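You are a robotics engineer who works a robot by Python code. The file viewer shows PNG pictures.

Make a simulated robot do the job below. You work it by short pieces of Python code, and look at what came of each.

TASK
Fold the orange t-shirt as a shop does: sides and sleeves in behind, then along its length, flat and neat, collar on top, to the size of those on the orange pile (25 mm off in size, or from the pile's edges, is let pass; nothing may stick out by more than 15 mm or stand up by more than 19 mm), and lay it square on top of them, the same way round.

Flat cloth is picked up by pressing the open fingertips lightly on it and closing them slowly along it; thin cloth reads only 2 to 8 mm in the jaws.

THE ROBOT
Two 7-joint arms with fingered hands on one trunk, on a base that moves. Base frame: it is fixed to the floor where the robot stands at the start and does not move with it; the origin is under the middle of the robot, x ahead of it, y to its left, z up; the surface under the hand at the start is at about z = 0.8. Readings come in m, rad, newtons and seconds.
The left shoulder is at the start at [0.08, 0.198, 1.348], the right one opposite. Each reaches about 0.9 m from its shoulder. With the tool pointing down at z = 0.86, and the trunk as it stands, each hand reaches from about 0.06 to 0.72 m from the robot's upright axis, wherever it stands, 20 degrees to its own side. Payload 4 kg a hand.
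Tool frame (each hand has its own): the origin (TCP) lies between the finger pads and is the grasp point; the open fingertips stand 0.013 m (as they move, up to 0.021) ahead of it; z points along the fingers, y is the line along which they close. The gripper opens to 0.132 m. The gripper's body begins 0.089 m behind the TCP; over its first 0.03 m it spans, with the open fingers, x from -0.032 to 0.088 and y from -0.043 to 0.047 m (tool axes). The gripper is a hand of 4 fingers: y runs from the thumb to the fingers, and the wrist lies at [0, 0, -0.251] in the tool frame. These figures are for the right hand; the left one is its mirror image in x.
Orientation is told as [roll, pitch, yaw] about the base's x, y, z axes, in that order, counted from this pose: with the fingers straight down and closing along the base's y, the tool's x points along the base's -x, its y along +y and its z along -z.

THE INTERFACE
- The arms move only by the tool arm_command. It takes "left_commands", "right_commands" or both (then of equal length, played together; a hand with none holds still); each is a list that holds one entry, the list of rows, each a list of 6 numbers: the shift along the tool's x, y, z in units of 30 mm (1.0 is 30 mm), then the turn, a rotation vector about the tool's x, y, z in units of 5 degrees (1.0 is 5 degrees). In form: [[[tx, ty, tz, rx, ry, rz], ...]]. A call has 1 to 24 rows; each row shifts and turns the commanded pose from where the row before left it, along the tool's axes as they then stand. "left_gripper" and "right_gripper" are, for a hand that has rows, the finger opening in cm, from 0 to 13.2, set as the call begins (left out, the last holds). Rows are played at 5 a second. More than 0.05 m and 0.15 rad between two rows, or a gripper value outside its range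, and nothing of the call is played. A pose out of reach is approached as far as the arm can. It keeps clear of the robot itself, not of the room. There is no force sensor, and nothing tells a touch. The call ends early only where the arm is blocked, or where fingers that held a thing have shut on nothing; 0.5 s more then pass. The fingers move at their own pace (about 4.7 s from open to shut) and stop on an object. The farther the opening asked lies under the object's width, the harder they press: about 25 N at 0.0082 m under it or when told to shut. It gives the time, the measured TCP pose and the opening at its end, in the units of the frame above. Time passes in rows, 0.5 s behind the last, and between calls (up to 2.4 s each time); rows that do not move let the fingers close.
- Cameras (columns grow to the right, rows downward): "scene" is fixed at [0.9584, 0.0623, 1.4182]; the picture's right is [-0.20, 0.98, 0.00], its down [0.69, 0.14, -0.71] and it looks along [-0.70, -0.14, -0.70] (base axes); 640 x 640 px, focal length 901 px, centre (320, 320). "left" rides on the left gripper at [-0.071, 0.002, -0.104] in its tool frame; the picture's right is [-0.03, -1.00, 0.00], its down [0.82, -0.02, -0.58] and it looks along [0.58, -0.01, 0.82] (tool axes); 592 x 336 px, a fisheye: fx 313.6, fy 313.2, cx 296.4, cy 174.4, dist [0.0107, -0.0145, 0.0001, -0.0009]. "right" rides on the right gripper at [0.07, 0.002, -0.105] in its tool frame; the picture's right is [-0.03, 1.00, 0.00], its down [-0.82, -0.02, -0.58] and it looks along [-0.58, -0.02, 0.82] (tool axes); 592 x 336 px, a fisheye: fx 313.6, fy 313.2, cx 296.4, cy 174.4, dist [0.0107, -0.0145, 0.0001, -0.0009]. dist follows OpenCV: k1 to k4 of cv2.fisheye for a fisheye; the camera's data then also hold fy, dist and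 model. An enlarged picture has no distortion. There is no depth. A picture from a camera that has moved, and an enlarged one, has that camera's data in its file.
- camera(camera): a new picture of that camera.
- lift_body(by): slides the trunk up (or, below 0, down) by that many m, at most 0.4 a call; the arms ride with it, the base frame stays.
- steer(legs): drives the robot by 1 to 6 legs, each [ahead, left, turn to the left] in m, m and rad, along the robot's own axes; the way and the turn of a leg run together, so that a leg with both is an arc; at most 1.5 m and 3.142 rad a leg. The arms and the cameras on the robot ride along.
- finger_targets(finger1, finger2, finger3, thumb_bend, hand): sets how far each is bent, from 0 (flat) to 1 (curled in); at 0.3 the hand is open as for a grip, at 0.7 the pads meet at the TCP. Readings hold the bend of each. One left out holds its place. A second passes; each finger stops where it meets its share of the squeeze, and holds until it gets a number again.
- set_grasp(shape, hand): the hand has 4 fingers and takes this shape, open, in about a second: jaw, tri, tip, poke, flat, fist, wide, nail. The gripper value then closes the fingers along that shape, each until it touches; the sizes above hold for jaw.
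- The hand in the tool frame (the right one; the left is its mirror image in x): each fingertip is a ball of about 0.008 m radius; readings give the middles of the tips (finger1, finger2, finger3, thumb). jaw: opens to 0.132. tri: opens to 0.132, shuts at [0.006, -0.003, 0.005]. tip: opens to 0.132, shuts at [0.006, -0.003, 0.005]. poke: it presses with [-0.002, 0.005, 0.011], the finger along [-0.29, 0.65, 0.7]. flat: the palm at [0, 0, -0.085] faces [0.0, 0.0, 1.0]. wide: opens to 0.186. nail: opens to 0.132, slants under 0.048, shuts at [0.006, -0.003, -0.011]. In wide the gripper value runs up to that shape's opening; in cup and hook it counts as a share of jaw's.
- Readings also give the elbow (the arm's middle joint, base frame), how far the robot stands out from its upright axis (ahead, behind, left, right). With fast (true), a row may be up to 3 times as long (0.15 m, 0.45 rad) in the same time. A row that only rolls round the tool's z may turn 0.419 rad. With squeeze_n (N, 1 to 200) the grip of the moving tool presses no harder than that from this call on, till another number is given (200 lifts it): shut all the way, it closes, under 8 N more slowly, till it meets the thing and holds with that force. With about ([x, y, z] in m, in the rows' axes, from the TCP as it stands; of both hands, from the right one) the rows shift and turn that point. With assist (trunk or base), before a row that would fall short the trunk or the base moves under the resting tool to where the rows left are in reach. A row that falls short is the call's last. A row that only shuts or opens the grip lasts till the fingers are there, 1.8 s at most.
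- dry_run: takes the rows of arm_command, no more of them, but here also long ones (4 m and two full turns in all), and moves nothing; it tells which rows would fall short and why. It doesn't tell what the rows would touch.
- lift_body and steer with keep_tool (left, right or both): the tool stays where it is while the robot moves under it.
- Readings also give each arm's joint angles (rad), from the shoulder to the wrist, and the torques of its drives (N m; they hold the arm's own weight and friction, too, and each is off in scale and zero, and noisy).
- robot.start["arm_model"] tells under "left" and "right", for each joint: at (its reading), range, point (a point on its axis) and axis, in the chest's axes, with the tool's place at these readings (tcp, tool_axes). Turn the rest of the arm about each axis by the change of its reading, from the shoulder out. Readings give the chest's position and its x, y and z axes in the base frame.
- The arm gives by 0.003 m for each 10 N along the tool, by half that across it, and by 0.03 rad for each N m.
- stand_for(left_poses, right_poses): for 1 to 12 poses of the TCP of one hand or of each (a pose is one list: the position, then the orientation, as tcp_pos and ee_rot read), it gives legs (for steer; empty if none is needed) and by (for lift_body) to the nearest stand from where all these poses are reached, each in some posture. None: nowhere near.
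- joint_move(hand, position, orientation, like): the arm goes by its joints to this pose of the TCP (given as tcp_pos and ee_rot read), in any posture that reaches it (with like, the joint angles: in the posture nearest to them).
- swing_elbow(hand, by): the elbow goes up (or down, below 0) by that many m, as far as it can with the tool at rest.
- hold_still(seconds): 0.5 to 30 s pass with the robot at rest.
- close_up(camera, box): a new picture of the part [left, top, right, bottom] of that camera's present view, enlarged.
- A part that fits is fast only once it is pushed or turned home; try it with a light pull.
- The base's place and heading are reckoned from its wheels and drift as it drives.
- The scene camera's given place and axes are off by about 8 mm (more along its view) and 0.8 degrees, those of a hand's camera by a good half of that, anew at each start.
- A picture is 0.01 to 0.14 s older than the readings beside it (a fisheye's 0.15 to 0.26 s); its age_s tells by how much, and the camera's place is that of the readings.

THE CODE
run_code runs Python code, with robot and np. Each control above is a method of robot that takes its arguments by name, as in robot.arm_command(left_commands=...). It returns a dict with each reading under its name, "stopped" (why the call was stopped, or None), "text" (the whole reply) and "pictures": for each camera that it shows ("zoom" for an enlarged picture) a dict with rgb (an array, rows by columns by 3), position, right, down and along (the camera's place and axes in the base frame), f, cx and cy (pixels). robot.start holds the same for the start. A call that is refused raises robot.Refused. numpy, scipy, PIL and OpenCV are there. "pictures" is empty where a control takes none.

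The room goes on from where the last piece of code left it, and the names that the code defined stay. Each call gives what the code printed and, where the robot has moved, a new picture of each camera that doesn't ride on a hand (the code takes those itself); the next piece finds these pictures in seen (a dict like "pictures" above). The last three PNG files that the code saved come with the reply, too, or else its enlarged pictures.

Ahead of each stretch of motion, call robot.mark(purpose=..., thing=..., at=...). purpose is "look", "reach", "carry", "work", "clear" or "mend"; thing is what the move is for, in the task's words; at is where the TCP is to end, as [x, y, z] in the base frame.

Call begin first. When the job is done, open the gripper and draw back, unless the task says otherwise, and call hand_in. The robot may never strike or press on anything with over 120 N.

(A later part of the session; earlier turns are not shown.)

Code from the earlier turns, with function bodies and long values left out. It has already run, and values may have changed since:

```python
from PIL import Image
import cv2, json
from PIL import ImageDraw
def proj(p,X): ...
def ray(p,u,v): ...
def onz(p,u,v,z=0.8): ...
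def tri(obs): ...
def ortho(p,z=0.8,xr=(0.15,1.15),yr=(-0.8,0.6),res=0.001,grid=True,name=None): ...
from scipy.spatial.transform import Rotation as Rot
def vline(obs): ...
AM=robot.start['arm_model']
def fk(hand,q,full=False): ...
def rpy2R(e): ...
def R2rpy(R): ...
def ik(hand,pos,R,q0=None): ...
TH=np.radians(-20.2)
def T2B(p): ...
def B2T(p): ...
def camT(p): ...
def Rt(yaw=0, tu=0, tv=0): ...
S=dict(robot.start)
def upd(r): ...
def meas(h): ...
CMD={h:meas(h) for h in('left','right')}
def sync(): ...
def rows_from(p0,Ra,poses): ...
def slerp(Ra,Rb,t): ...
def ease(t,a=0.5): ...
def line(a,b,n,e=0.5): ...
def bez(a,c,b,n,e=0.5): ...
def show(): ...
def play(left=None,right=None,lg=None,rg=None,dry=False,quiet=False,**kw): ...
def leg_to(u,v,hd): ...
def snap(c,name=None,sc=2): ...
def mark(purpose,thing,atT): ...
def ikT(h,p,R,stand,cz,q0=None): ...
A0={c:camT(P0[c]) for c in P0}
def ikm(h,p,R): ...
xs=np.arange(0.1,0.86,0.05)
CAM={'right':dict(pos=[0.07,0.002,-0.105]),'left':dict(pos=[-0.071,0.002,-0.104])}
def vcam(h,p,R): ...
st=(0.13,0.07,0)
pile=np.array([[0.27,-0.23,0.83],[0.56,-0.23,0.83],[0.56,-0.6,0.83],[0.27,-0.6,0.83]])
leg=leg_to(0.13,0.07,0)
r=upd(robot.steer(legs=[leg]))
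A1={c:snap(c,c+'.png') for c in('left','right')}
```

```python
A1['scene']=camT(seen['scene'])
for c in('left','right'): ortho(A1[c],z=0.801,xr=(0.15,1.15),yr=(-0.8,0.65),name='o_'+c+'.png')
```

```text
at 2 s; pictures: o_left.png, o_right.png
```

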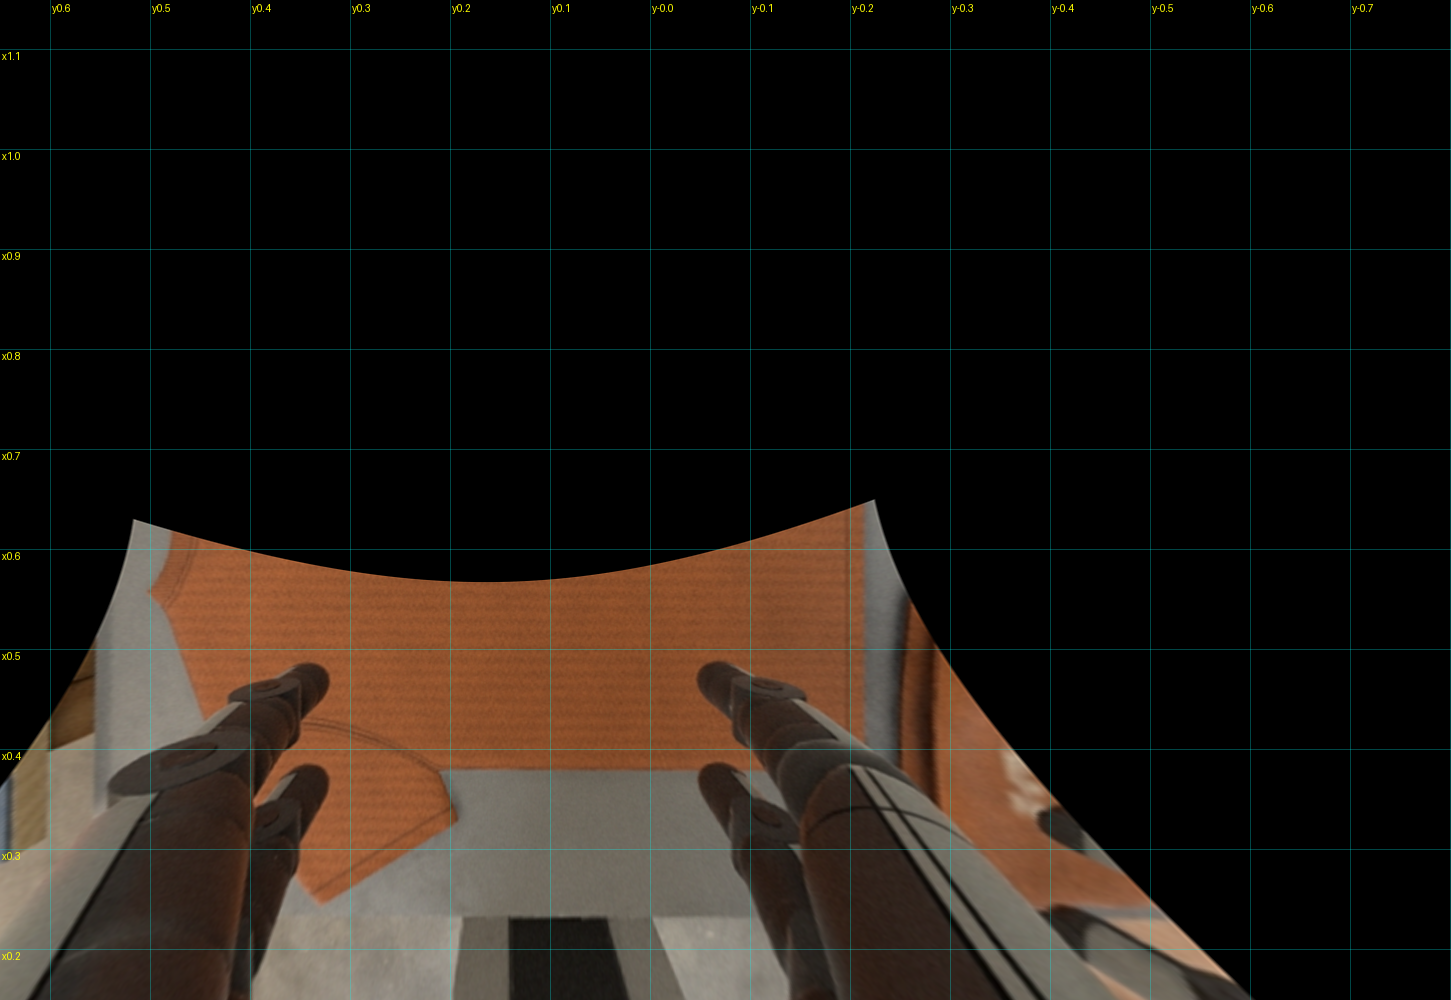

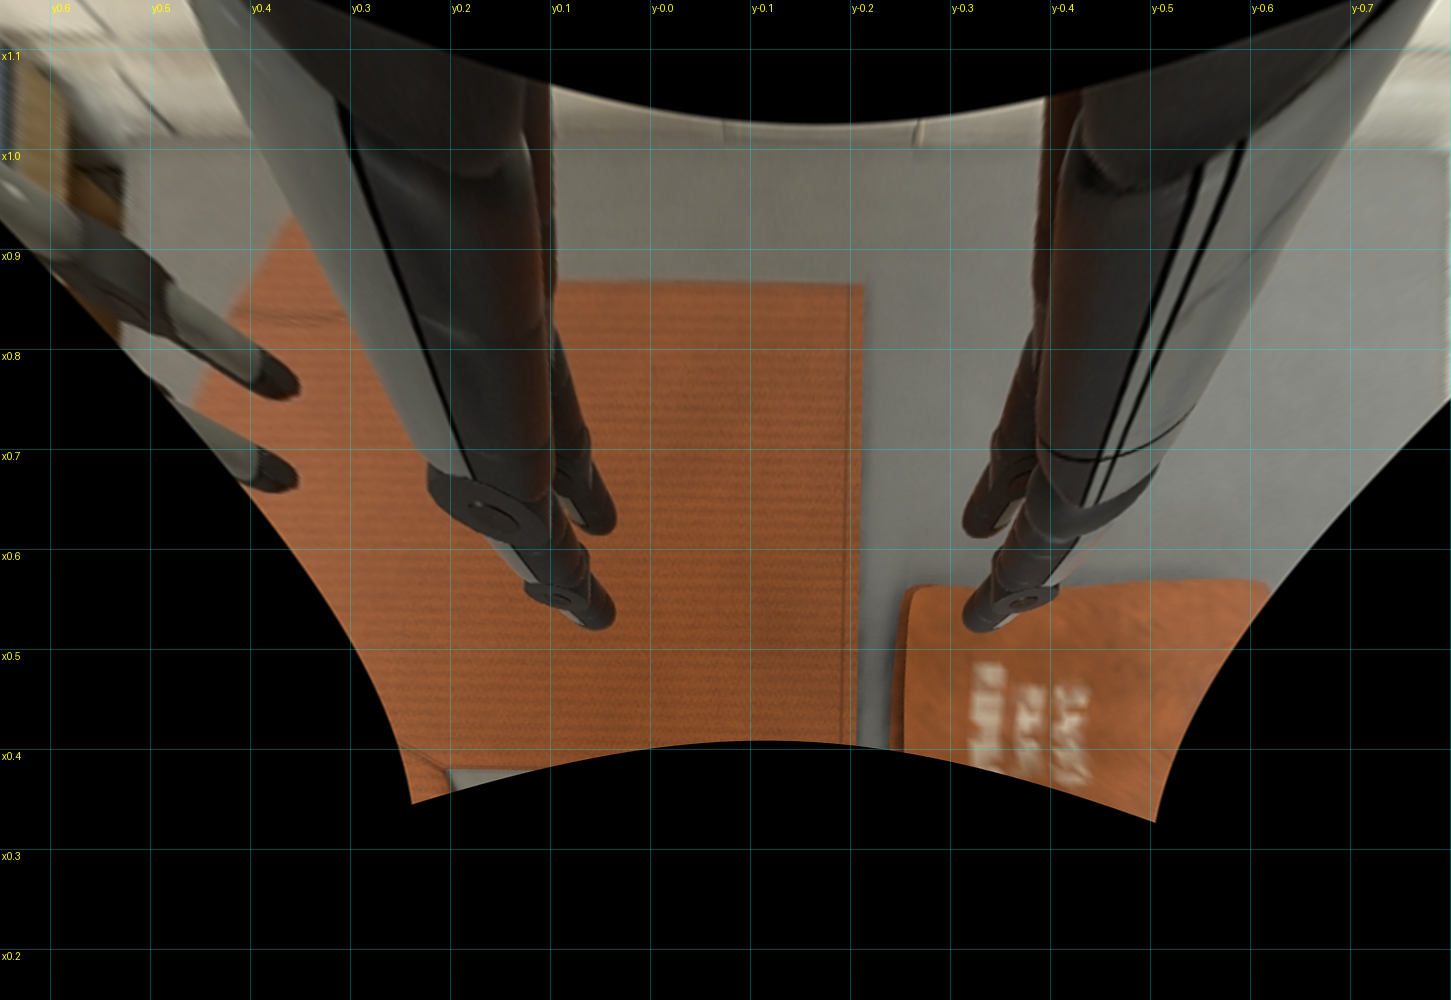

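```python
Lp=(np.array([0.32,0.32,0.90]),Rt(90)); Rp=(np.array([0.44,-0.42,1.08]),Rt(90,0,-28))
pl=line(CMD['left'],Lp,15,0.3); pr=line(CMD['right'],Rp,15,0.3)
play(pl,pr,dry=True)
```

```text
left hand would fall short: row 12, 13, 14, 15 (row 12: the arm would meet the robot's body; short by 0.01 m and 0.052 rad; no clear posture reaches the last pose from here; it does with the base 0.1 m ahead and 0.0 to the left; it does with the tool turned by [0.244, 0.105, 0.0] rad about the base axes; with assist the robot looks for a place from which the rows are in reach)
right hand would fall short: row 2, 3, 4, 5, 6, 7, 8, 9, 10, 11, 12, 13, 14, 15 (row 2: joint 2, 3, 6 at its end (1 is at the shoulder); short by 0.009 m and 0.052 rad; another posture of the arm reaches the last pose; with assist the robot looks for a place from which the rows are in reach)
left fingertips at the last pose, as now bent (base frame): [[0.346, 0.233, 0.895], [0.333, 0.199, 0.895], [0.472, 0.148, 0.895], [0.484, 0.182, 0.895]]
right fingertips at the last pose, as now bent (base frame): [[0.19, -0.536, 1.085], [0.201, -0.507, 1.068], [0.34, -0.558, 1.069], [0.329, -0.588, 1.086]]
at 2 s; pictures: scene
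```

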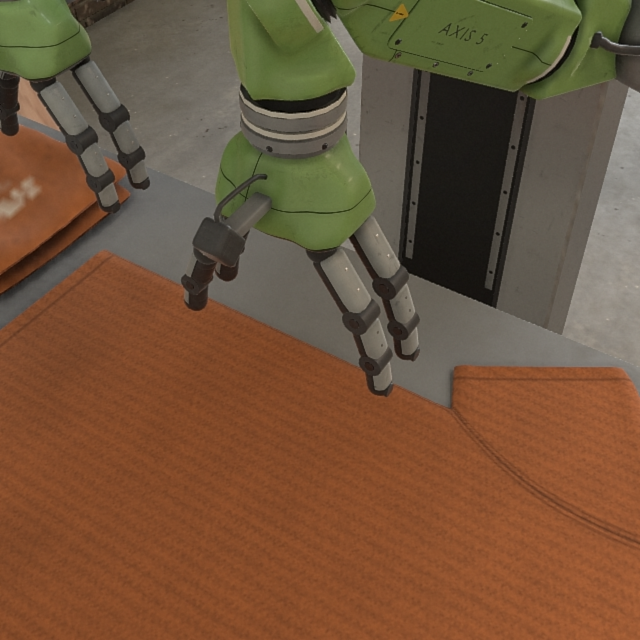

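```python
def dry(left=None,right=None):
    a={}
    for h,ps in(('left',left),('right',right)):
        if ps is not None: a[h+'_commands']=[rows_from(*CMD[h],ps)]
    t=robot.dry_run(**a)['text']
    return ' | '.join(l[:330] for l in t.split('\n') if 'fingertips at' not in l and not l.startswith('at '))
for p in ([0.30,0.31,0.815],[0.32,0.32,0.815],[0.34,0.33,0.815],[0.30,0.29,0.815],[0.32,0.27,0.815],[0.36,0.34,0.815],[0.34,0.33,0.86],[0.36,0.33,0.9],[0.40,0.33,0.93]):
    print(p,dry(left=bez(CMD['left'],[0.5,0.3,0.85],(np.array(p),Rt(90)),15)))
for c in ([0.46,-0.3,0.96],[0.48,-0.35,0.98],[0.46,-0.4,0.98]):
    print(c,dry(right=bez(CMD['right'],c,Rp,15,0.3)))
```

```text
[0.3, 0.31, 0.815] left hand would fall short: row 10, 11, 12, 13, 14, 15 (row 10: the arm would meet the robot's body; short by 0.003 m and 0.017 rad; no clear posture reaches the last pose from here; it does with the base 0.1 m ahead and 0.0 to the left; it does with the tool turned by [0.244, 0.105, 0.0] rad about the base axes; with assist the
[0.32, 0.32, 0.815] left hand would fall short: row 10, 11, 12, 13, 14, 15 (row 10: the arm would meet the robot's body; short by 0.009 m and 0.035 rad; no clear posture reaches the last pose from here; it does with the base 0.1 m ahead and 0.0 to the left; it does with the tool turned by [0.244, 0.105, 0.0] rad about the base axes; with assist the
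[0.34, 0.33, 0.815] left hand would fall short: row 11, 12, 13, 14, 15 (row 11: the arm would meet the robot's body; short by 0.003 m and 0.017 rad; no clear posture reaches the last pose from here; it does with the base 0.071 m ahead and 0.071 to the left; it does with the tool turned by [-0.105, 0.244, 0.0] rad about the base axes; with assist th
[0.3, 0.29, 0.815] left hand would fall short: row 12, 13, 14, 15 (row 12: the arm would meet the robot's body; short by 0.023 m and 0.105 rad; no clear posture reaches the last pose from here; it does with the base 0.1 m ahead and 0.0 to the left; it does with the tool turned by [0.244, 0.105, 0.0] rad about the base axes; with assist the robot l
[0.32, 0.27, 0.815] every row is in reach
[0.36, 0.34, 0.815] left hand would fall short: row 13, 14, 15 (row 13: the arm would meet the robot's body; short by 0.017 m and 0.087 rad; no clear posture reaches the last pose from here; it does with the base 0.071 m ahead and 0.071 to the left; it does with the tool turned by [-0.244, 0.087, 0.0] rad about the base axes; with assist the robot 
[0.34, 0.33, 0.86] left hand would fall short: row 10, 13, 14, 15 (row 10: the arm would meet the robot's body; short by 0.016 m and 0.087 rad; no clear posture reaches the last pose from here; it does with the base 0.071 m ahead and 0.071 to the left; it does with the tool turned by [0.244, 0.105, 0.0] rad about the base axes; with assist the rob
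[0.36, 0.33, 0.9] left hand would fall short: row 10, 15 (row 10: the arm would meet the robot's body; short by 0.013 m and 0.087 rad; no clear posture reaches the last pose from here; it does with the base 0.071 m ahead and 0.071 to the left; it does with the tool turned by [0.244, 0.105, 0.0] rad about the base axes; with assist the robot looks
[0.4, 0.33, 0.93] left hand would fall short: row 10, 13, 14, 15 (row 10: the arm would meet the robot's body; short by 0.008 m and 0.07 rad; the last pose is in reach with the trunk moved by 0.05 m; with assist the robot looks for a place from which the rows are in reach)
[0.46, -0.3, 0.96] right hand would fall short: row 2, 3, 4, 5, 6, 7, 8, 9, 10, 11, 12, 13, 14, 15 (row 2: the arm would meet the robot's body; short by 0.01 m and 0.052 rad; another posture of the arm reaches the last pose; with assist the robot looks for a place from which the rows are in reach)
[0.48, -0.35, 0.98] right hand would fall short: row 2, 3, 4, 5, 6, 7, 8, 9, 10, 11, 12, 13, 14, 15 (row 2: the arm would meet the robot's body; short by 0.022 m and 0.087 rad; another posture of the arm reaches the last pose; with assist the robot looks for a place from which the rows are in reach)
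[0.46, -0.4, 0.98] right hand would fall short: row 1, 2, 3, 4, 5, 6, 7, 8, 9, 10, 11, 12, 13, 14, 15 (row 1: the arm would meet the robot's body; short by 0.005 m and 0.017 rad; another posture of the arm reaches the last pose; with assist the robot looks for a place from which the rows are in reach)
at 2 s; pictures: scene
```

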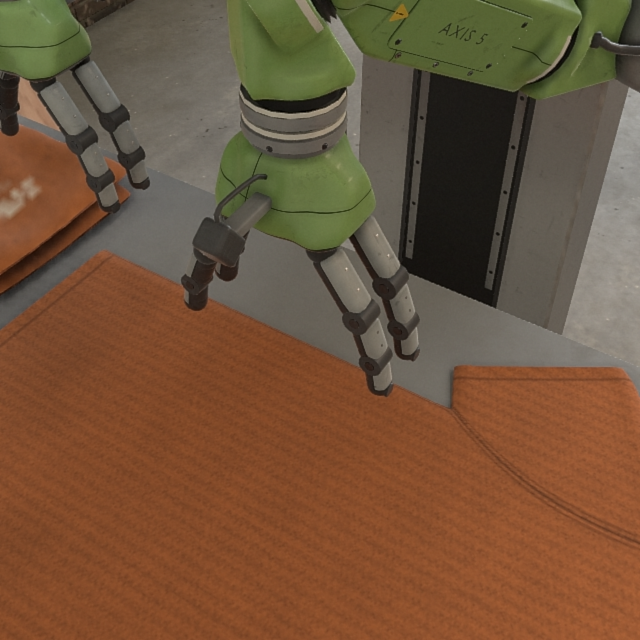

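```python
def sh(ps,d): return [(np.asarray(p)-np.asarray(d),R) for p,R in ps]
def short(t): return t[:150]
gl=np.array([0.30,0.315,0.815]); gr=np.array([0.405,-0.17,0.815])
def foldpath(g,u1,zh,n,yaw=90,t1=-20,z1=0.83,v1=None):
    o=[]
    for i in range(1,n+1):
        s=i/n; o.append((np.array([g[0]+(u1-g[0])*s,g[1] if v1 is None else g[1]+(v1-g[1])*s,g[2]+(z1-g[2])*s+zh*np.sin(np.pi*s)]),Rt(yaw,t1*s*s)))
    return o
for d in ([0,0,0.08],[0,0.03,0.08],[-0.05,0,0],[-0.05,0,0.08],[-0.08,0,0.05],[-0.05,0.03,0.05],[-0.1,0,0],[-0.1,0,0.05]):
    L=line(CMD['left'],((gl+[0,0,0.05])-d,Rt(90)),8,0)+sh([(gl,Rt(90))]+foldpath(gl,0.67,0.16,10),d)
    Rr=line(CMD['right'],((gr+[0,0,0.05])-d,Rt(90)),8,0)+sh([(gr,Rt(90))]+foldpath(gr,0.565,0.07,10),d)
    print(d,'\n  L',short(dry(left=L)),'\n  R',short(dry(right=Rr)))
```

```text
[0, 0, 0.08] 
  L left hand would fall short: row 7, 8, 9, 10, 11, 12, 13, 14, 19 (row 7: the arm would meet the robot's body; short by 0.022 m and 0.105 rad; the last  
  R right hand would fall short: row 4, 8 (row 4: the arm would meet the robot's body; short by 0.014 m and 0.105 rad; another posture of the arm reaches 
[0, 0.03, 0.08] 
  L left hand would fall short: row 8, 9, 10, 11, 19 (row 8: the arm would meet the robot's body; short by 0.014 m and 0.07 rad; the last pose is in reach 
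  R right hand would fall short: row 3, 4, 5, 6, 7, 8, 9, 10, 11, 12, 13, 14, 15, 16, 17, 18, 19 (row 3: the arm would meet the robot's body; short by 0.0
[-0.05, 0, 0] 
  L left hand would fall short: row 7, 8, 9, 10, 11, 12, 13, 14, 19 (row 7: the arm would meet the robot's body; short by 0.011 m and 0.07 rad; the last p 
  R right hand would fall short: row 6 (row 6: the arm would meet the robot's body; short by 0.017 m and 0.192 rad; another posture of the arm reaches the
[-0.05, 0, 0.08] 
  L left hand would fall short: row 7, 8, 9, 10, 11, 12, 13, 19 (row 7: the arm would meet the robot's body; short by 0.01 m and 0.052 rad; the last pose  
  R right hand would fall short: row 5 (row 5: the arm would meet the robot's body; short by 0.02 m and 0.157 rad; another posture of the arm reaches the 
[-0.08, 0, 0.05] 
  L left hand would fall short: row 7, 8, 9, 10, 11, 12, 19 (row 7: the arm would meet the robot's body; short by 0.006 m and 0.035 rad; the last pose is  
  R right hand would fall short: row 5 (row 5: the arm would meet the robot's body; short by 0.005 m and 0.035 rad; another posture of the arm reaches the
[-0.05, 0.03, 0.05] 
  L left hand would fall short: row 19 (row 19: the arm is stretched; short by 0.026 m and 0.035 rad; the last pose is in reach with the trunk moved by -0 
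  R right hand would fall short: row 3, 4, 5, 6, 7, 8, 9, 10, 11, 12, 13, 14, 15, 16, 17, 18, 19 (row 3: the arm would meet the robot's body; short by 0.0
[-0.1, 0, 0] 
  L left hand would fall short: row 9, 12, 19 (row 9: the arm would meet the robot's body; short by 0.029 m and 0.0 rad; the last pose is in reach with th 
  R right hand would fall short: row 6 (row 6: the arm would meet the robot's body; short by 0.018 m and 0.209 rad; another posture of the arm reaches the
[-0.1, 0, 0.05] 
  L left hand would fall short: row 8, 9, 18, 19 (row 8: the arm would meet the robot's body; short by 0.017 m and 0.105 rad; the last pose is in reach wi 
  R right hand would fall short: row 6 (row 6: the arm would meet the robot's body; short by 0.012 m and 0.105 rad; another posture of the arm reaches the
at 2 s; pictures: scene
```

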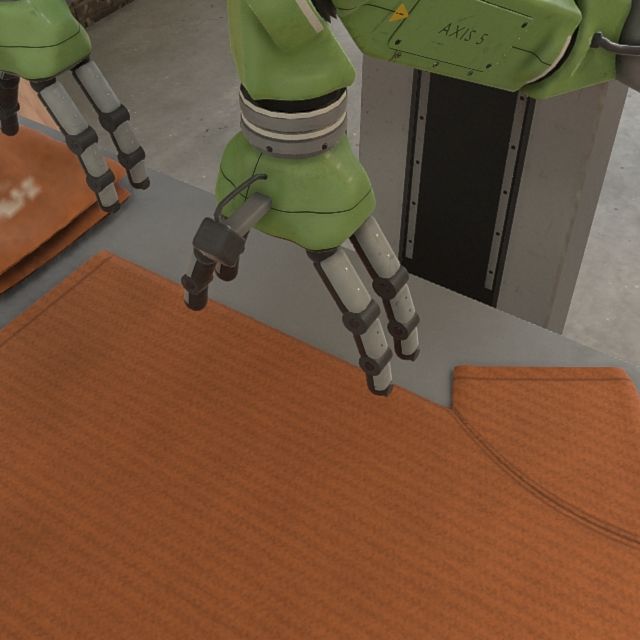

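```python
def curstand():
    b=S['robot x, y, heading']; p=B2T([b[0],b[1],0]); return np.array([p[0],p[1],np.degrees(b[2]-TH),S['chest position'][2]])
def emu(ps,st):
    c=curstand(); Rr=Rot.from_euler('z',c[2]-st[2],degrees=True).as_matrix()
    return [(Rr@(np.asarray(p)-[st[0],st[1],st[3]])+[c[0],c[1],c[3]],Rr@R) for p,R in ps]
import re
def rowsshort(t):
    if 'every row' in t: return 'ok'
    m=re.search(r'fall short: row ([\d, ]+)\(row \d+: ([^;]*); short by ([\d.]+)',t)
    return (m.group(1).replace(' ','')+' '+m.group(2)[-14:]+' '+m.group(3)) if m else t[:80]
def test(h,ps,st,n=8):
    e=emu(ps,st); full=line(CMD[h],e[0],n,0)+e[1:]
    return rowsshort(dry(**{h:full}))
gl=np.array([0.30,0.305,0.815]); gr=np.array([0.40,-0.16,0.815])
PL=[(gl+[0.03,0,0.07],Rt(90)),(gl,Rt(90))]+foldpath(gl,0.66,0.15,10,90,-10)
PR=[(gr+[0.02,0,0.09],Rt(-90)),(gr,Rt(-90))]+foldpath(gr,0.56,0.07,10,-90,-10)
import time; t0=time.time()
for st in ([0.135,0.075,0,1.348],[0.135,0.09,0,1.348],[0.08,0.08,0,1.348],[0.08,0.1,0,1.348],[0.08,0.05,10,1.348],[0.1,0.03,15,1.348],[0.1,0.05,15,1.348],[0.12,0.02,20,1.348],[0.12,0.04,20,1.348],[0.14,0.0,25,1.348],[0.14,0.03,25,1.348],[0.08,0.14,-10,1.348],[0.08,0.17,-15,1.348]):
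    print(st,'| L',test('left',PL,st),'| R',test('right',PR,st))
print(time.time()-t0)
```

```text
[0.135, 0.075, 0, 1.348] | L 8,9,10,11,12,13,14 e robot's body 0.034 | R 6,7,8,9,10,11 e robot's body 0.013
[0.135, 0.09, 0, 1.348] | L 8,9,10,11 e robot's body 0.013 | R 4,5,6,7,8,9,10,11,12,13,14,15 e robot's body 0.012
[0.08, 0.08, 0, 1.348] | L 8,9,10,11,12 e robot's body 0.015 | R ok
[0.08, 0.1, 0, 1.348] | L ok | R 4,5,6,7,8,9,10,11,12,13,14 e robot's body 0.013
[0.08, 0.05, 10, 1.348] | L ok | R 3,4,5,6,7,8,9,10,11,12,13,14,15,16,17,18,19 e robot's body 0.009
[0.1, 0.03, 15, 1.348] | L ok | R 3,4,5,6,7,8,9,10,11,12,13,14,15,16,17,18,19 e robot's body 0.014
[0.1, 0.05, 15, 1.348] | L ok | R 2,3,4,5,6,7,8,9,10,11,12,13,14,15,16,17,18,19 e robot's body 0.007
[0.12, 0.02, 20, 1.348] | L ok | R 2,3,4,5,6,7,8,9,10,11,12,13,14,15,16,17,18,19 e robot's body 0.004
[0.12, 0.04, 20, 1.348] | L ok | R 2,3,4,5,6,7,8,9,10,11,12,13,14,15,16,17,18,19 e robot's body 0.012
[0.14, 0.0, 25, 1.348] | L ok | R 3,4,5,6,7,8,9,10,11,12,13,14,15,16,17,18,19 e robot's body 0.024
[0.14, 0.03, 25, 1.348] | L ok | R 2,3,4,5,6,7,8,9,10,11,12,13,14,15,16,17,18,19 e robot's body 0.016
[0.08, 0.14, -10, 1.348] | L 12,13,14,15,16,17,18,19 e robot's body 0.023 | R ok
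[0.08, 0.17, -15, 1.348] | L 13,14,15,16,17,18,19 e robot's body 0.04 | R ok
7.438920497894287
at 2 s; pictures: scene
```

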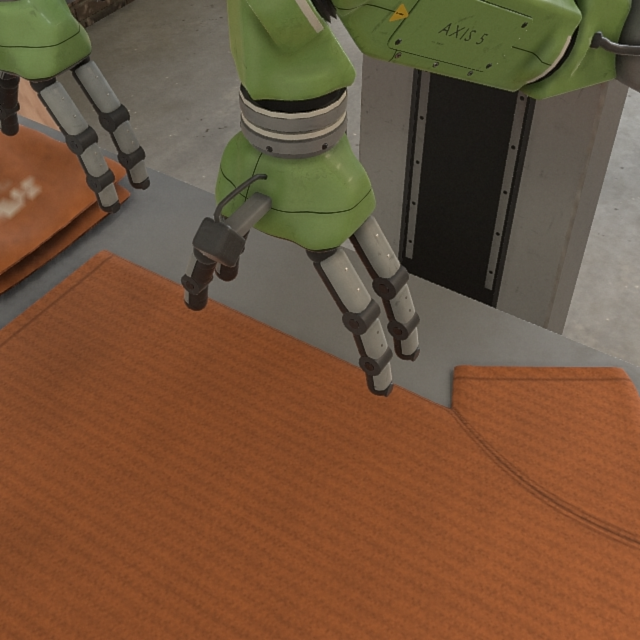

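```python
gl=np.array([0.302,0.30,0.815]); gr=np.array([0.409,-0.155,0.815])
def fold2(g,e,zh,n,y0,y1,t1=-10,tv=0):
    o=[]
    for i in range(1,n+1):
        s=i/n; p=np.asarray(g)+(np.asarray(e)-g)*s; p[2]+=zh*np.sin(np.pi*s)
        o.append((p,Rt(y0+(y1-y0)*s,t1*s*s,tv*np.sin(np.pi*s))))
    return o
PL=[(gl+[0.03,-0.02,0.06],Rt(121)),(gl,Rt(121))]+fold2(gl,[0.66,0.30,0.825],0.15,10,121,59,-10,15)
PR=[(gr+[0.02,0.02,0.09],Rt(-90)),(gr,Rt(-90))]+fold2(gr,[0.555,-0.155,0.825],0.06,10,-90,-90,-10)
for cz in(1.348,1.42):
  for ub in(0.135,0.1,0.07):
    for vb in(0.075,0.085,0.095):
        st=[ub,vb,0,cz]; print(st,'| L',test('left',PL,st),'| R',test('right',PR,st))
```

```text
[0.135, 0.075, 0, 1.348] | L 9,10 e robot's body 0.066 | R ok
[0.135, 0.085, 0, 1.348] | L 9 e robot's body 0.037 | R ok
[0.135, 0.095, 0, 1.348] | L 9 e robot's body 0.006 | R ok
[0.1, 0.075, 0, 1.348] | L 9,10 e robot's body 0.048 | R ok
[0.1, 0.085, 0, 1.348] | L 9 e robot's body 0.022 | R ok
[0.1, 0.095, 0, 1.348] | L ok | R ok
[0.07, 0.075, 0, 1.348] | L 9 e robot's body 0.038 | R ok
[0.07, 0.085, 0, 1.348] | L 9 e robot's body 0.006 | R ok
[0.07, 0.095, 0, 1.348] | L ok | R ok
[0.135, 0.075, 0, 1.42] | L 9,10 e robot's body 0.066 | R ok
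[0.135, 0.085, 0, 1.42] | L 9 e robot's body 0.035 | R ok
[0.135, 0.095, 0, 1.42] | L 9 e robot's body 0.004 | R ok
[0.1, 0.075, 0, 1.42] | L 9,10 e robot's body 0.048 | R ok
[0.1, 0.085, 0, 1.42] | L 9 e robot's body 0.02 | R ok
[0.1, 0.095, 0, 1.42] | L ok | R ok
[0.07, 0.075, 0, 1.42] | L 9,19 e robot's body 0.037 | R ok
[0.07, 0.085, 0, 1.42] | L 9,19 e robot's body 0.012 | R ok
[0.07, 0.095, 0, 1.42] | L 19 m is stretched 0.006 | R ok
at 2 s; pictures: scene
```

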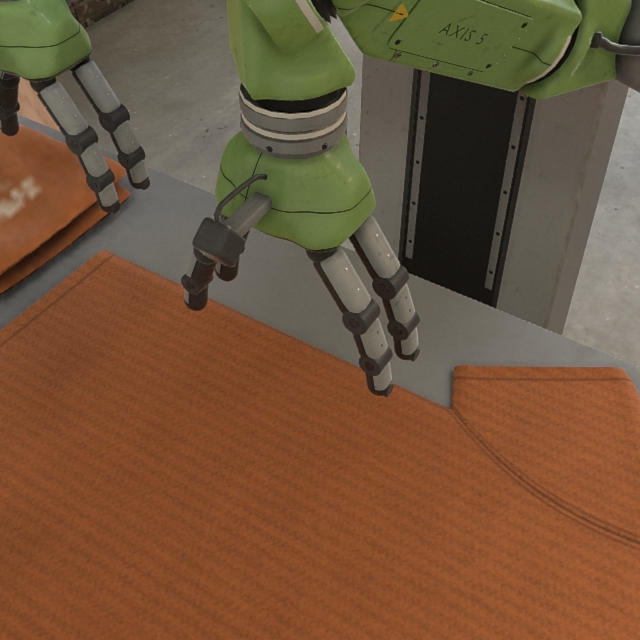

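```python
Rp=(np.array([0.425,-0.165,0.96]),Rt(-90,0,-10)); Lp=(np.array([0.35,0.275,0.92]),Rt(121))
PL=[Lp]+line(Lp,(gl,Rt(121)),2,0)+PL[2:]
PR=[Rp]+line(Rp,(gr,Rt(-90)),3,0)+PR[2:]
for ub in(0.135,0.11,0.09):
    for vb in(0.095,0.102,0.11,0.118):
        st=[ub,vb,0,1.348]; print(st,'| L',test('left',PL,st,10),'| R',test('right',PR,st,10))
```

```text
[0.135, 0.095, 0, 1.348] | L 12 e robot's body 0.007 | R 11 e robot's body 0.012
[0.135, 0.102, 0, 1.348] | L ok | R 11,12,13,14,15,16,17,18,19,20,21,22,23 e robot's body 0.047
[0.135, 0.11, 0, 1.348] | L ok | R 8,9,10,11,12,13,14,15,16,17,18,19,20,21,22 e robot's body 0.009
[0.135, 0.118, 0, 1.348] | L ok | R 6,7,8,9,10,11,12,13,14,15,16,17,18,19,20,21,22 e robot's body 0.01
[0.11, 0.095, 0, 1.348] | L ok | R ok
[0.11, 0.102, 0, 1.348] | L ok | R 11,12,13,14,15,16,17,18,19,20 e robot's body 0.023
[0.11, 0.11, 0, 1.348] | L ok | R 9,10,11,12,13,14,15,16,17,18,19,20,21,22 e robot's body 0.005
[0.11, 0.118, 0, 1.348] | L ok | R 6,7,8,9,10,11,12,13,14,15,16,17,18,19,20,21 e robot's body 0.004
[0.09, 0.095, 0, 1.348] | L ok | R ok
[0.09, 0.102, 0, 1.348] | L ok | R ok
[0.09, 0.11, 0, 1.348] | L ok | R 11,12,13,14,15,16,17,18,19,20,21 e robot's body 0.049
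[0.09, 0.118, 0, 1.348] | L ok | R 7,8,9,10,11,12,13,14,15,16,17,18,19,20,21 e robot's body 0.004
at 2 s; pictures: scene
```

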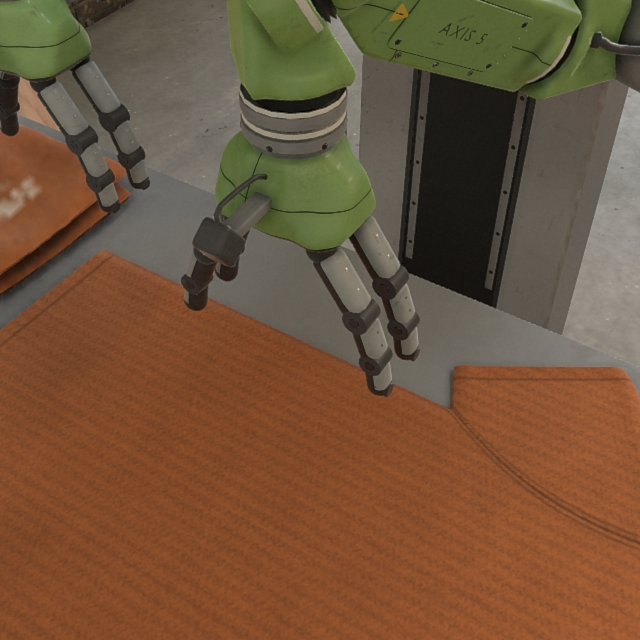

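```python
mark('reach','orange t-shirt, near sleeve and hem corner',Lp[0])
r=upd(robot.steer(legs=[leg_to(0.088,0.096,0)])); sync(); show()
A2={c:snap(c) for c in('left','right')}
print(test('left',PL,curstand(),10),test('right',PR,curstand(),10))
pl=line(CMD['left'],Lp,18,0.3); pr=line(CMD['right'],Rp,18,0.3)
print(dry(pl,pr))
```

```text
left T [0.4632 0.1646 1.0006] err [0. 0. 0.] rot err [0. 0. 0.] gap 0.132 q [-0.4, -0.74, 1.618, 1.166, 1.911, 2.793, -2.402] tq [0.49, 5.66, 12.46, 5.8, 0.06, -0.01, -0.06]
right T [ 0.4099 -0.1114  1.0002] err [0. 0. 0.] rot err [0. 0. 0.] gap 0.132 q [0.033, -1.089, 1.583, 1.567, 1.848, 2.861, 0.241] tq [-0.32, 2.94, 11.28, 5.1, -0.07, 0.03, -0.24]
t 3.6 base T [0.0835 0.0932] 0.2 chest z 1.3478
ok ok
every row is in reach
at 4 s; pictures: scene
```

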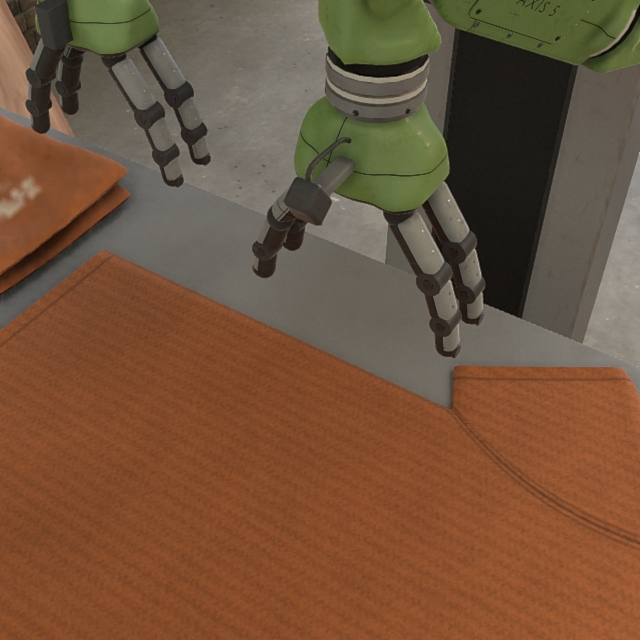

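```python
play(pl,pr,lg=4.2)
print(S['left_fingertips'],S['left_bend'])
A3={c:snap(c,c+'.png') for c in('left','right','scene')}
```

```text
left T [0.3527 0.274  0.9196] err [ 2.6693 -0.9691 -0.4   ] rot err [ 0.06 -0.1   0.21] gap 0.0428 q [-0.091, -0.887, 0.838, 2.072, 1.967, 2.728, -0.538] tq [0.23, -0.27, 7.62, 5.87, -0.03, 0.11, -0.04]
right T [ 0.4275 -0.1659  0.9594] err [ 2.4767 -0.8969 -0.6   ] rot err [0.09 0.11 0.17] gap 0.132 q [0.07, -0.869, 1.307, 1.606, 1.77, 2.735, 1.803] tq [-0.08, 3.25, 10.63, 5.5, -0.15, -0.09, -0.28]
t 8.3 base T [0.0838 0.0931] 0.2 chest z 1.3456
[[-0.0177, 0.0291, 0.0057], [0.018, 0.0293, 0.0047], [0.0181, -0.0289, 0.0048], [-0.0179, -0.0295, 0.005]] [0.58, 0.58, 0.58, 0.57]
at 8 s; pictures: scene, left.png, right.png, scene.png
```

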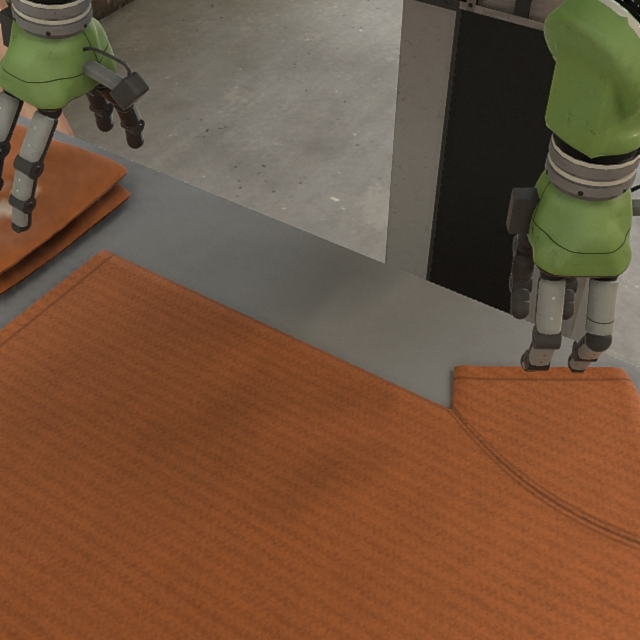

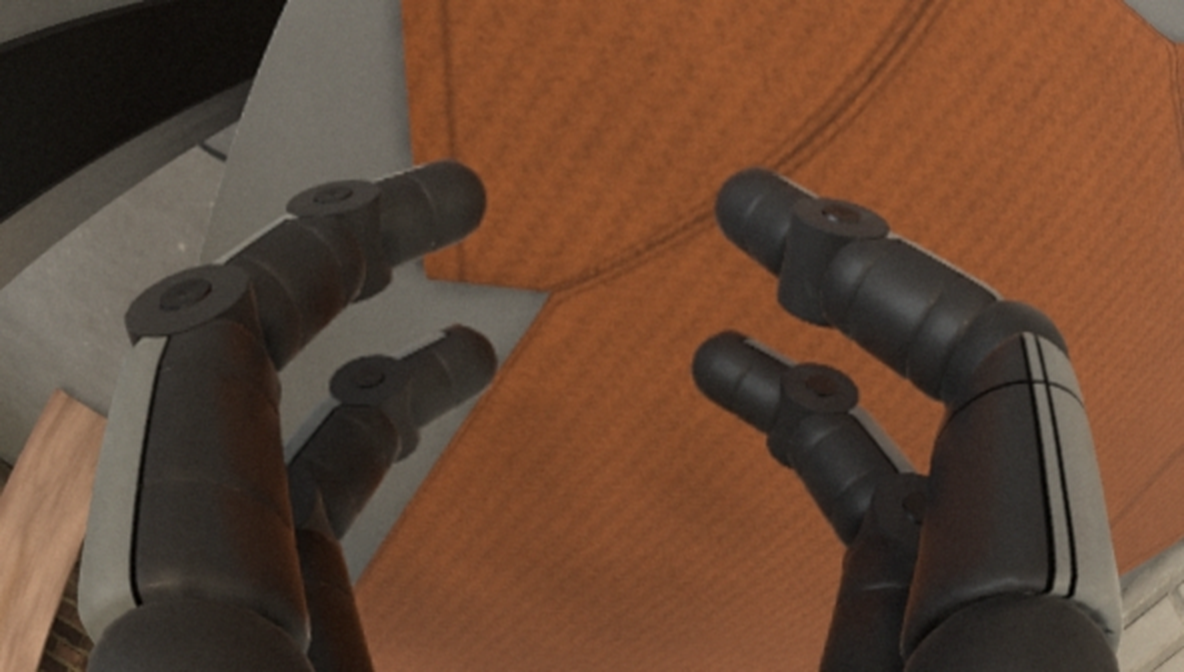

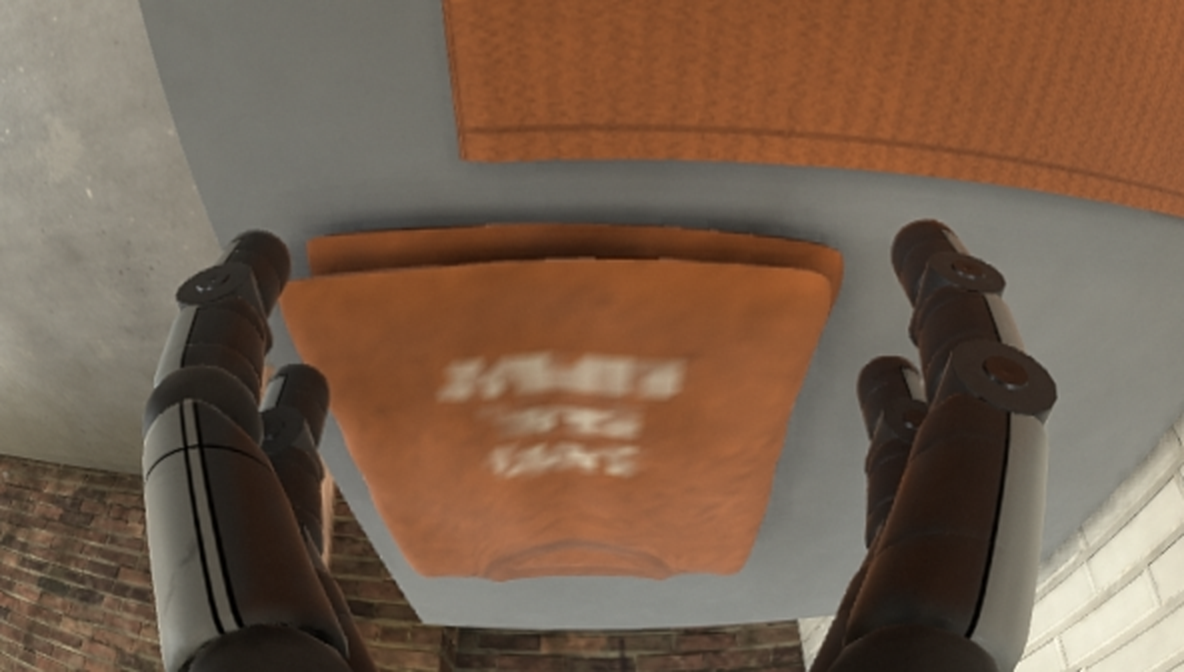

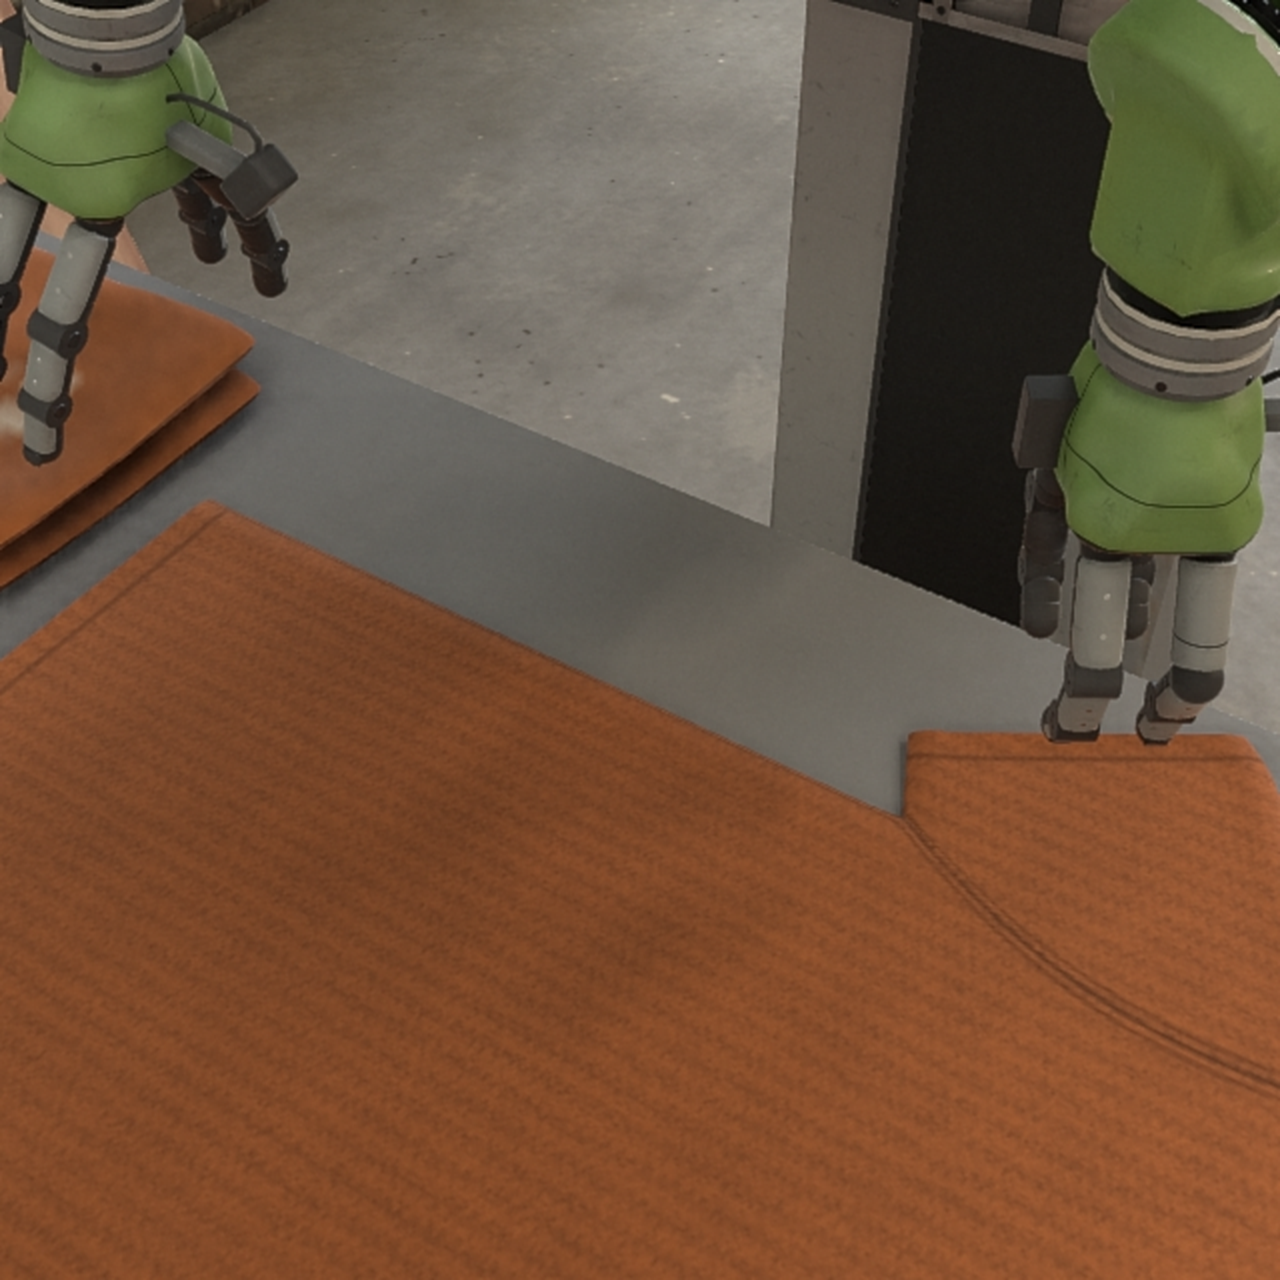

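```python
def orth(p,z,xr,yr,res=0.001):
    xs=np.arange(xr[1],xr[0],-res); ys=np.arange(yr[1],yr[0],-res)
    X,Y=np.meshgrid(xs,ys,indexing='ij')
    uv=proj(p,np.stack([X,Y,np.full_like(X,z)],-1)).astype(np.float32)
    return cv2.remap(p['rgb'],uv[...,0],uv[...,1],cv2.INTER_CUBIC,borderValue=0)
ims=[ortho(p,z=0.835,xr=(0.2,0.62),yr=(-0.66,-0.16),res=0.0008) for p in (A0['right'],A1['right'],A2['right'],A3['right'])]
w,h=ims[0].size; M=Image.new('RGB',(2*w,2*h))
for i,im in enumerate(ims): M.paste(im,((i%2)*w,(i//2)*h))
M.save('pile.png')
ims=[ortho(p,z=0.801,xr=(0.2,0.62),yr=(0.08,0.56),res=0.0008) for p in (A0['left'],A1['left'],A2['left'],A3['left'])]
w,h=ims[0].size; M=Image.new('RGB',(2*w,2*h))
for i,im in enumerate(ims): M.paste(im,((i%2)*w,(i//2)*h))
M.save('sleeve.png')
```

```text
at 8 s; pictures: pile.png, sleeve.png
```

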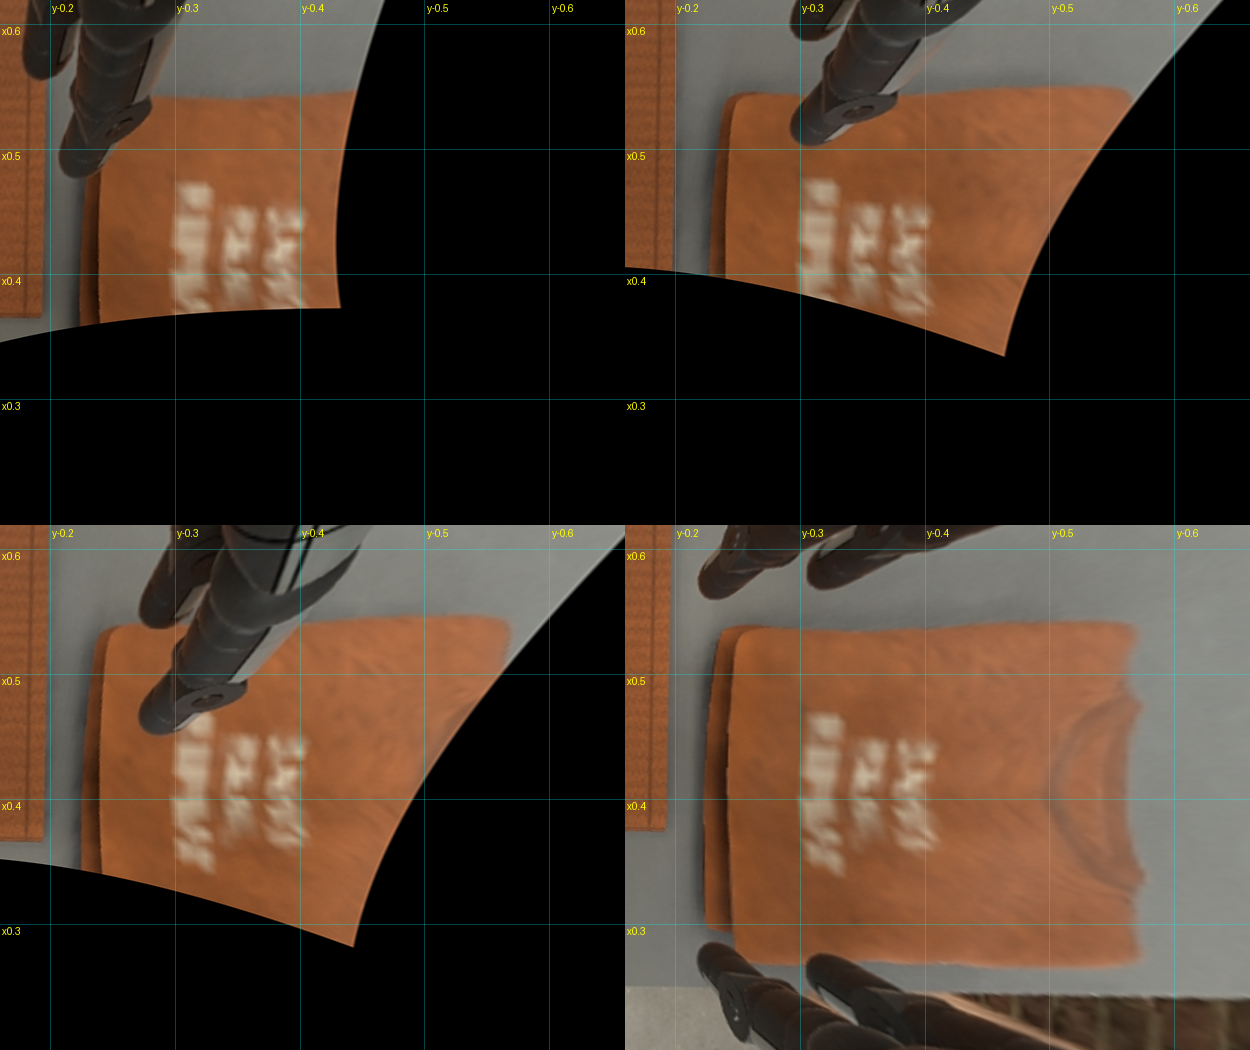

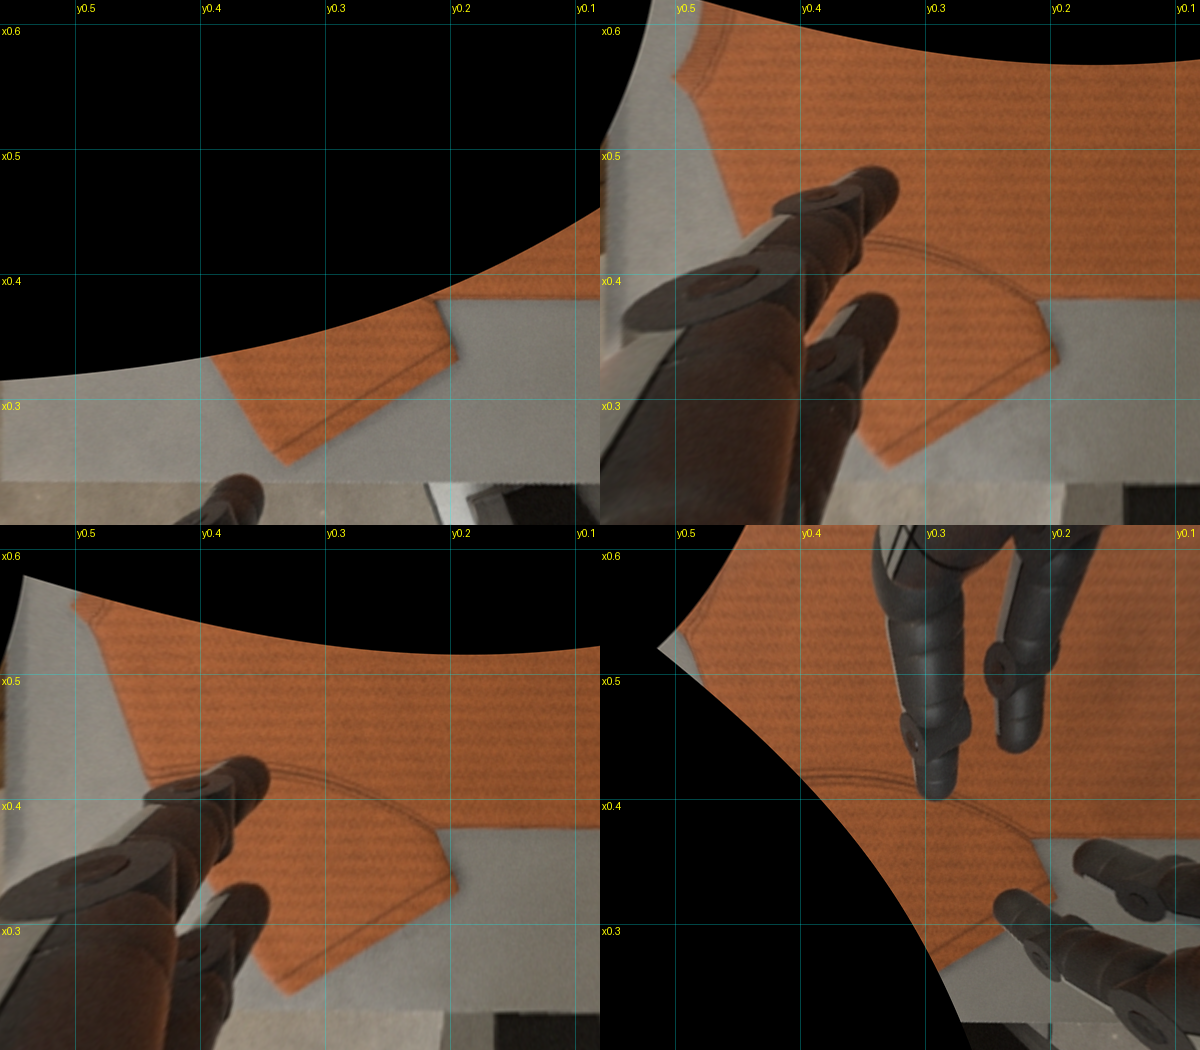

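```python
def tipcam(h):
    c=dict(A0[h]); c.update(CAM[h]); return c
def ballcircle(c,X,r=0.008,n=60):
    d=X-c['position']; L=np.linalg.norm(d); d/=L; a=np.cross(d,[1,0,0]); a/=np.linalg.norm(a); b=np.cross(d,a)
    t=np.linspace(0,2*np.pi,n); s=r/L
    return proj(c,c['position']+L*(np.sqrt(1-s*s)*d+s*(np.cos(t)[:,None]*a+np.sin(t)[:,None]*b)))
def drawtips(h,p,tips,name=None,sc=3,cam=None):
    c=cam or tipcam(h); im=Image.fromarray(p['rgb']).resize((592*sc,336*sc),Image.BICUBIC); d=ImageDraw.Draw(im)
    for X in tips:
        uv=ballcircle(c,np.array(X,float)); d.line([tuple(x) for x in (uv+0.5)*sc],fill=(0,255,0))
    if name: im.save(name)
    return im
TL0=robot.start['left_fingertips'];TR0=robot.start['right_fingertips']; TL3=list(S['left_fingertips'])
drawtips('left',A3['left'],TL3).crop((500,150,1300,700)).save('t1.png')
drawtips('left',A1['left'],TL0).crop((200,200,1600,700)).save('t2.png')
drawtips('right',A3['right'],TR0).crop((200,250,1600,750)).save('t3.png')
```

```text
at 8 s; pictures: t1.png, t2.png, t3.png
```

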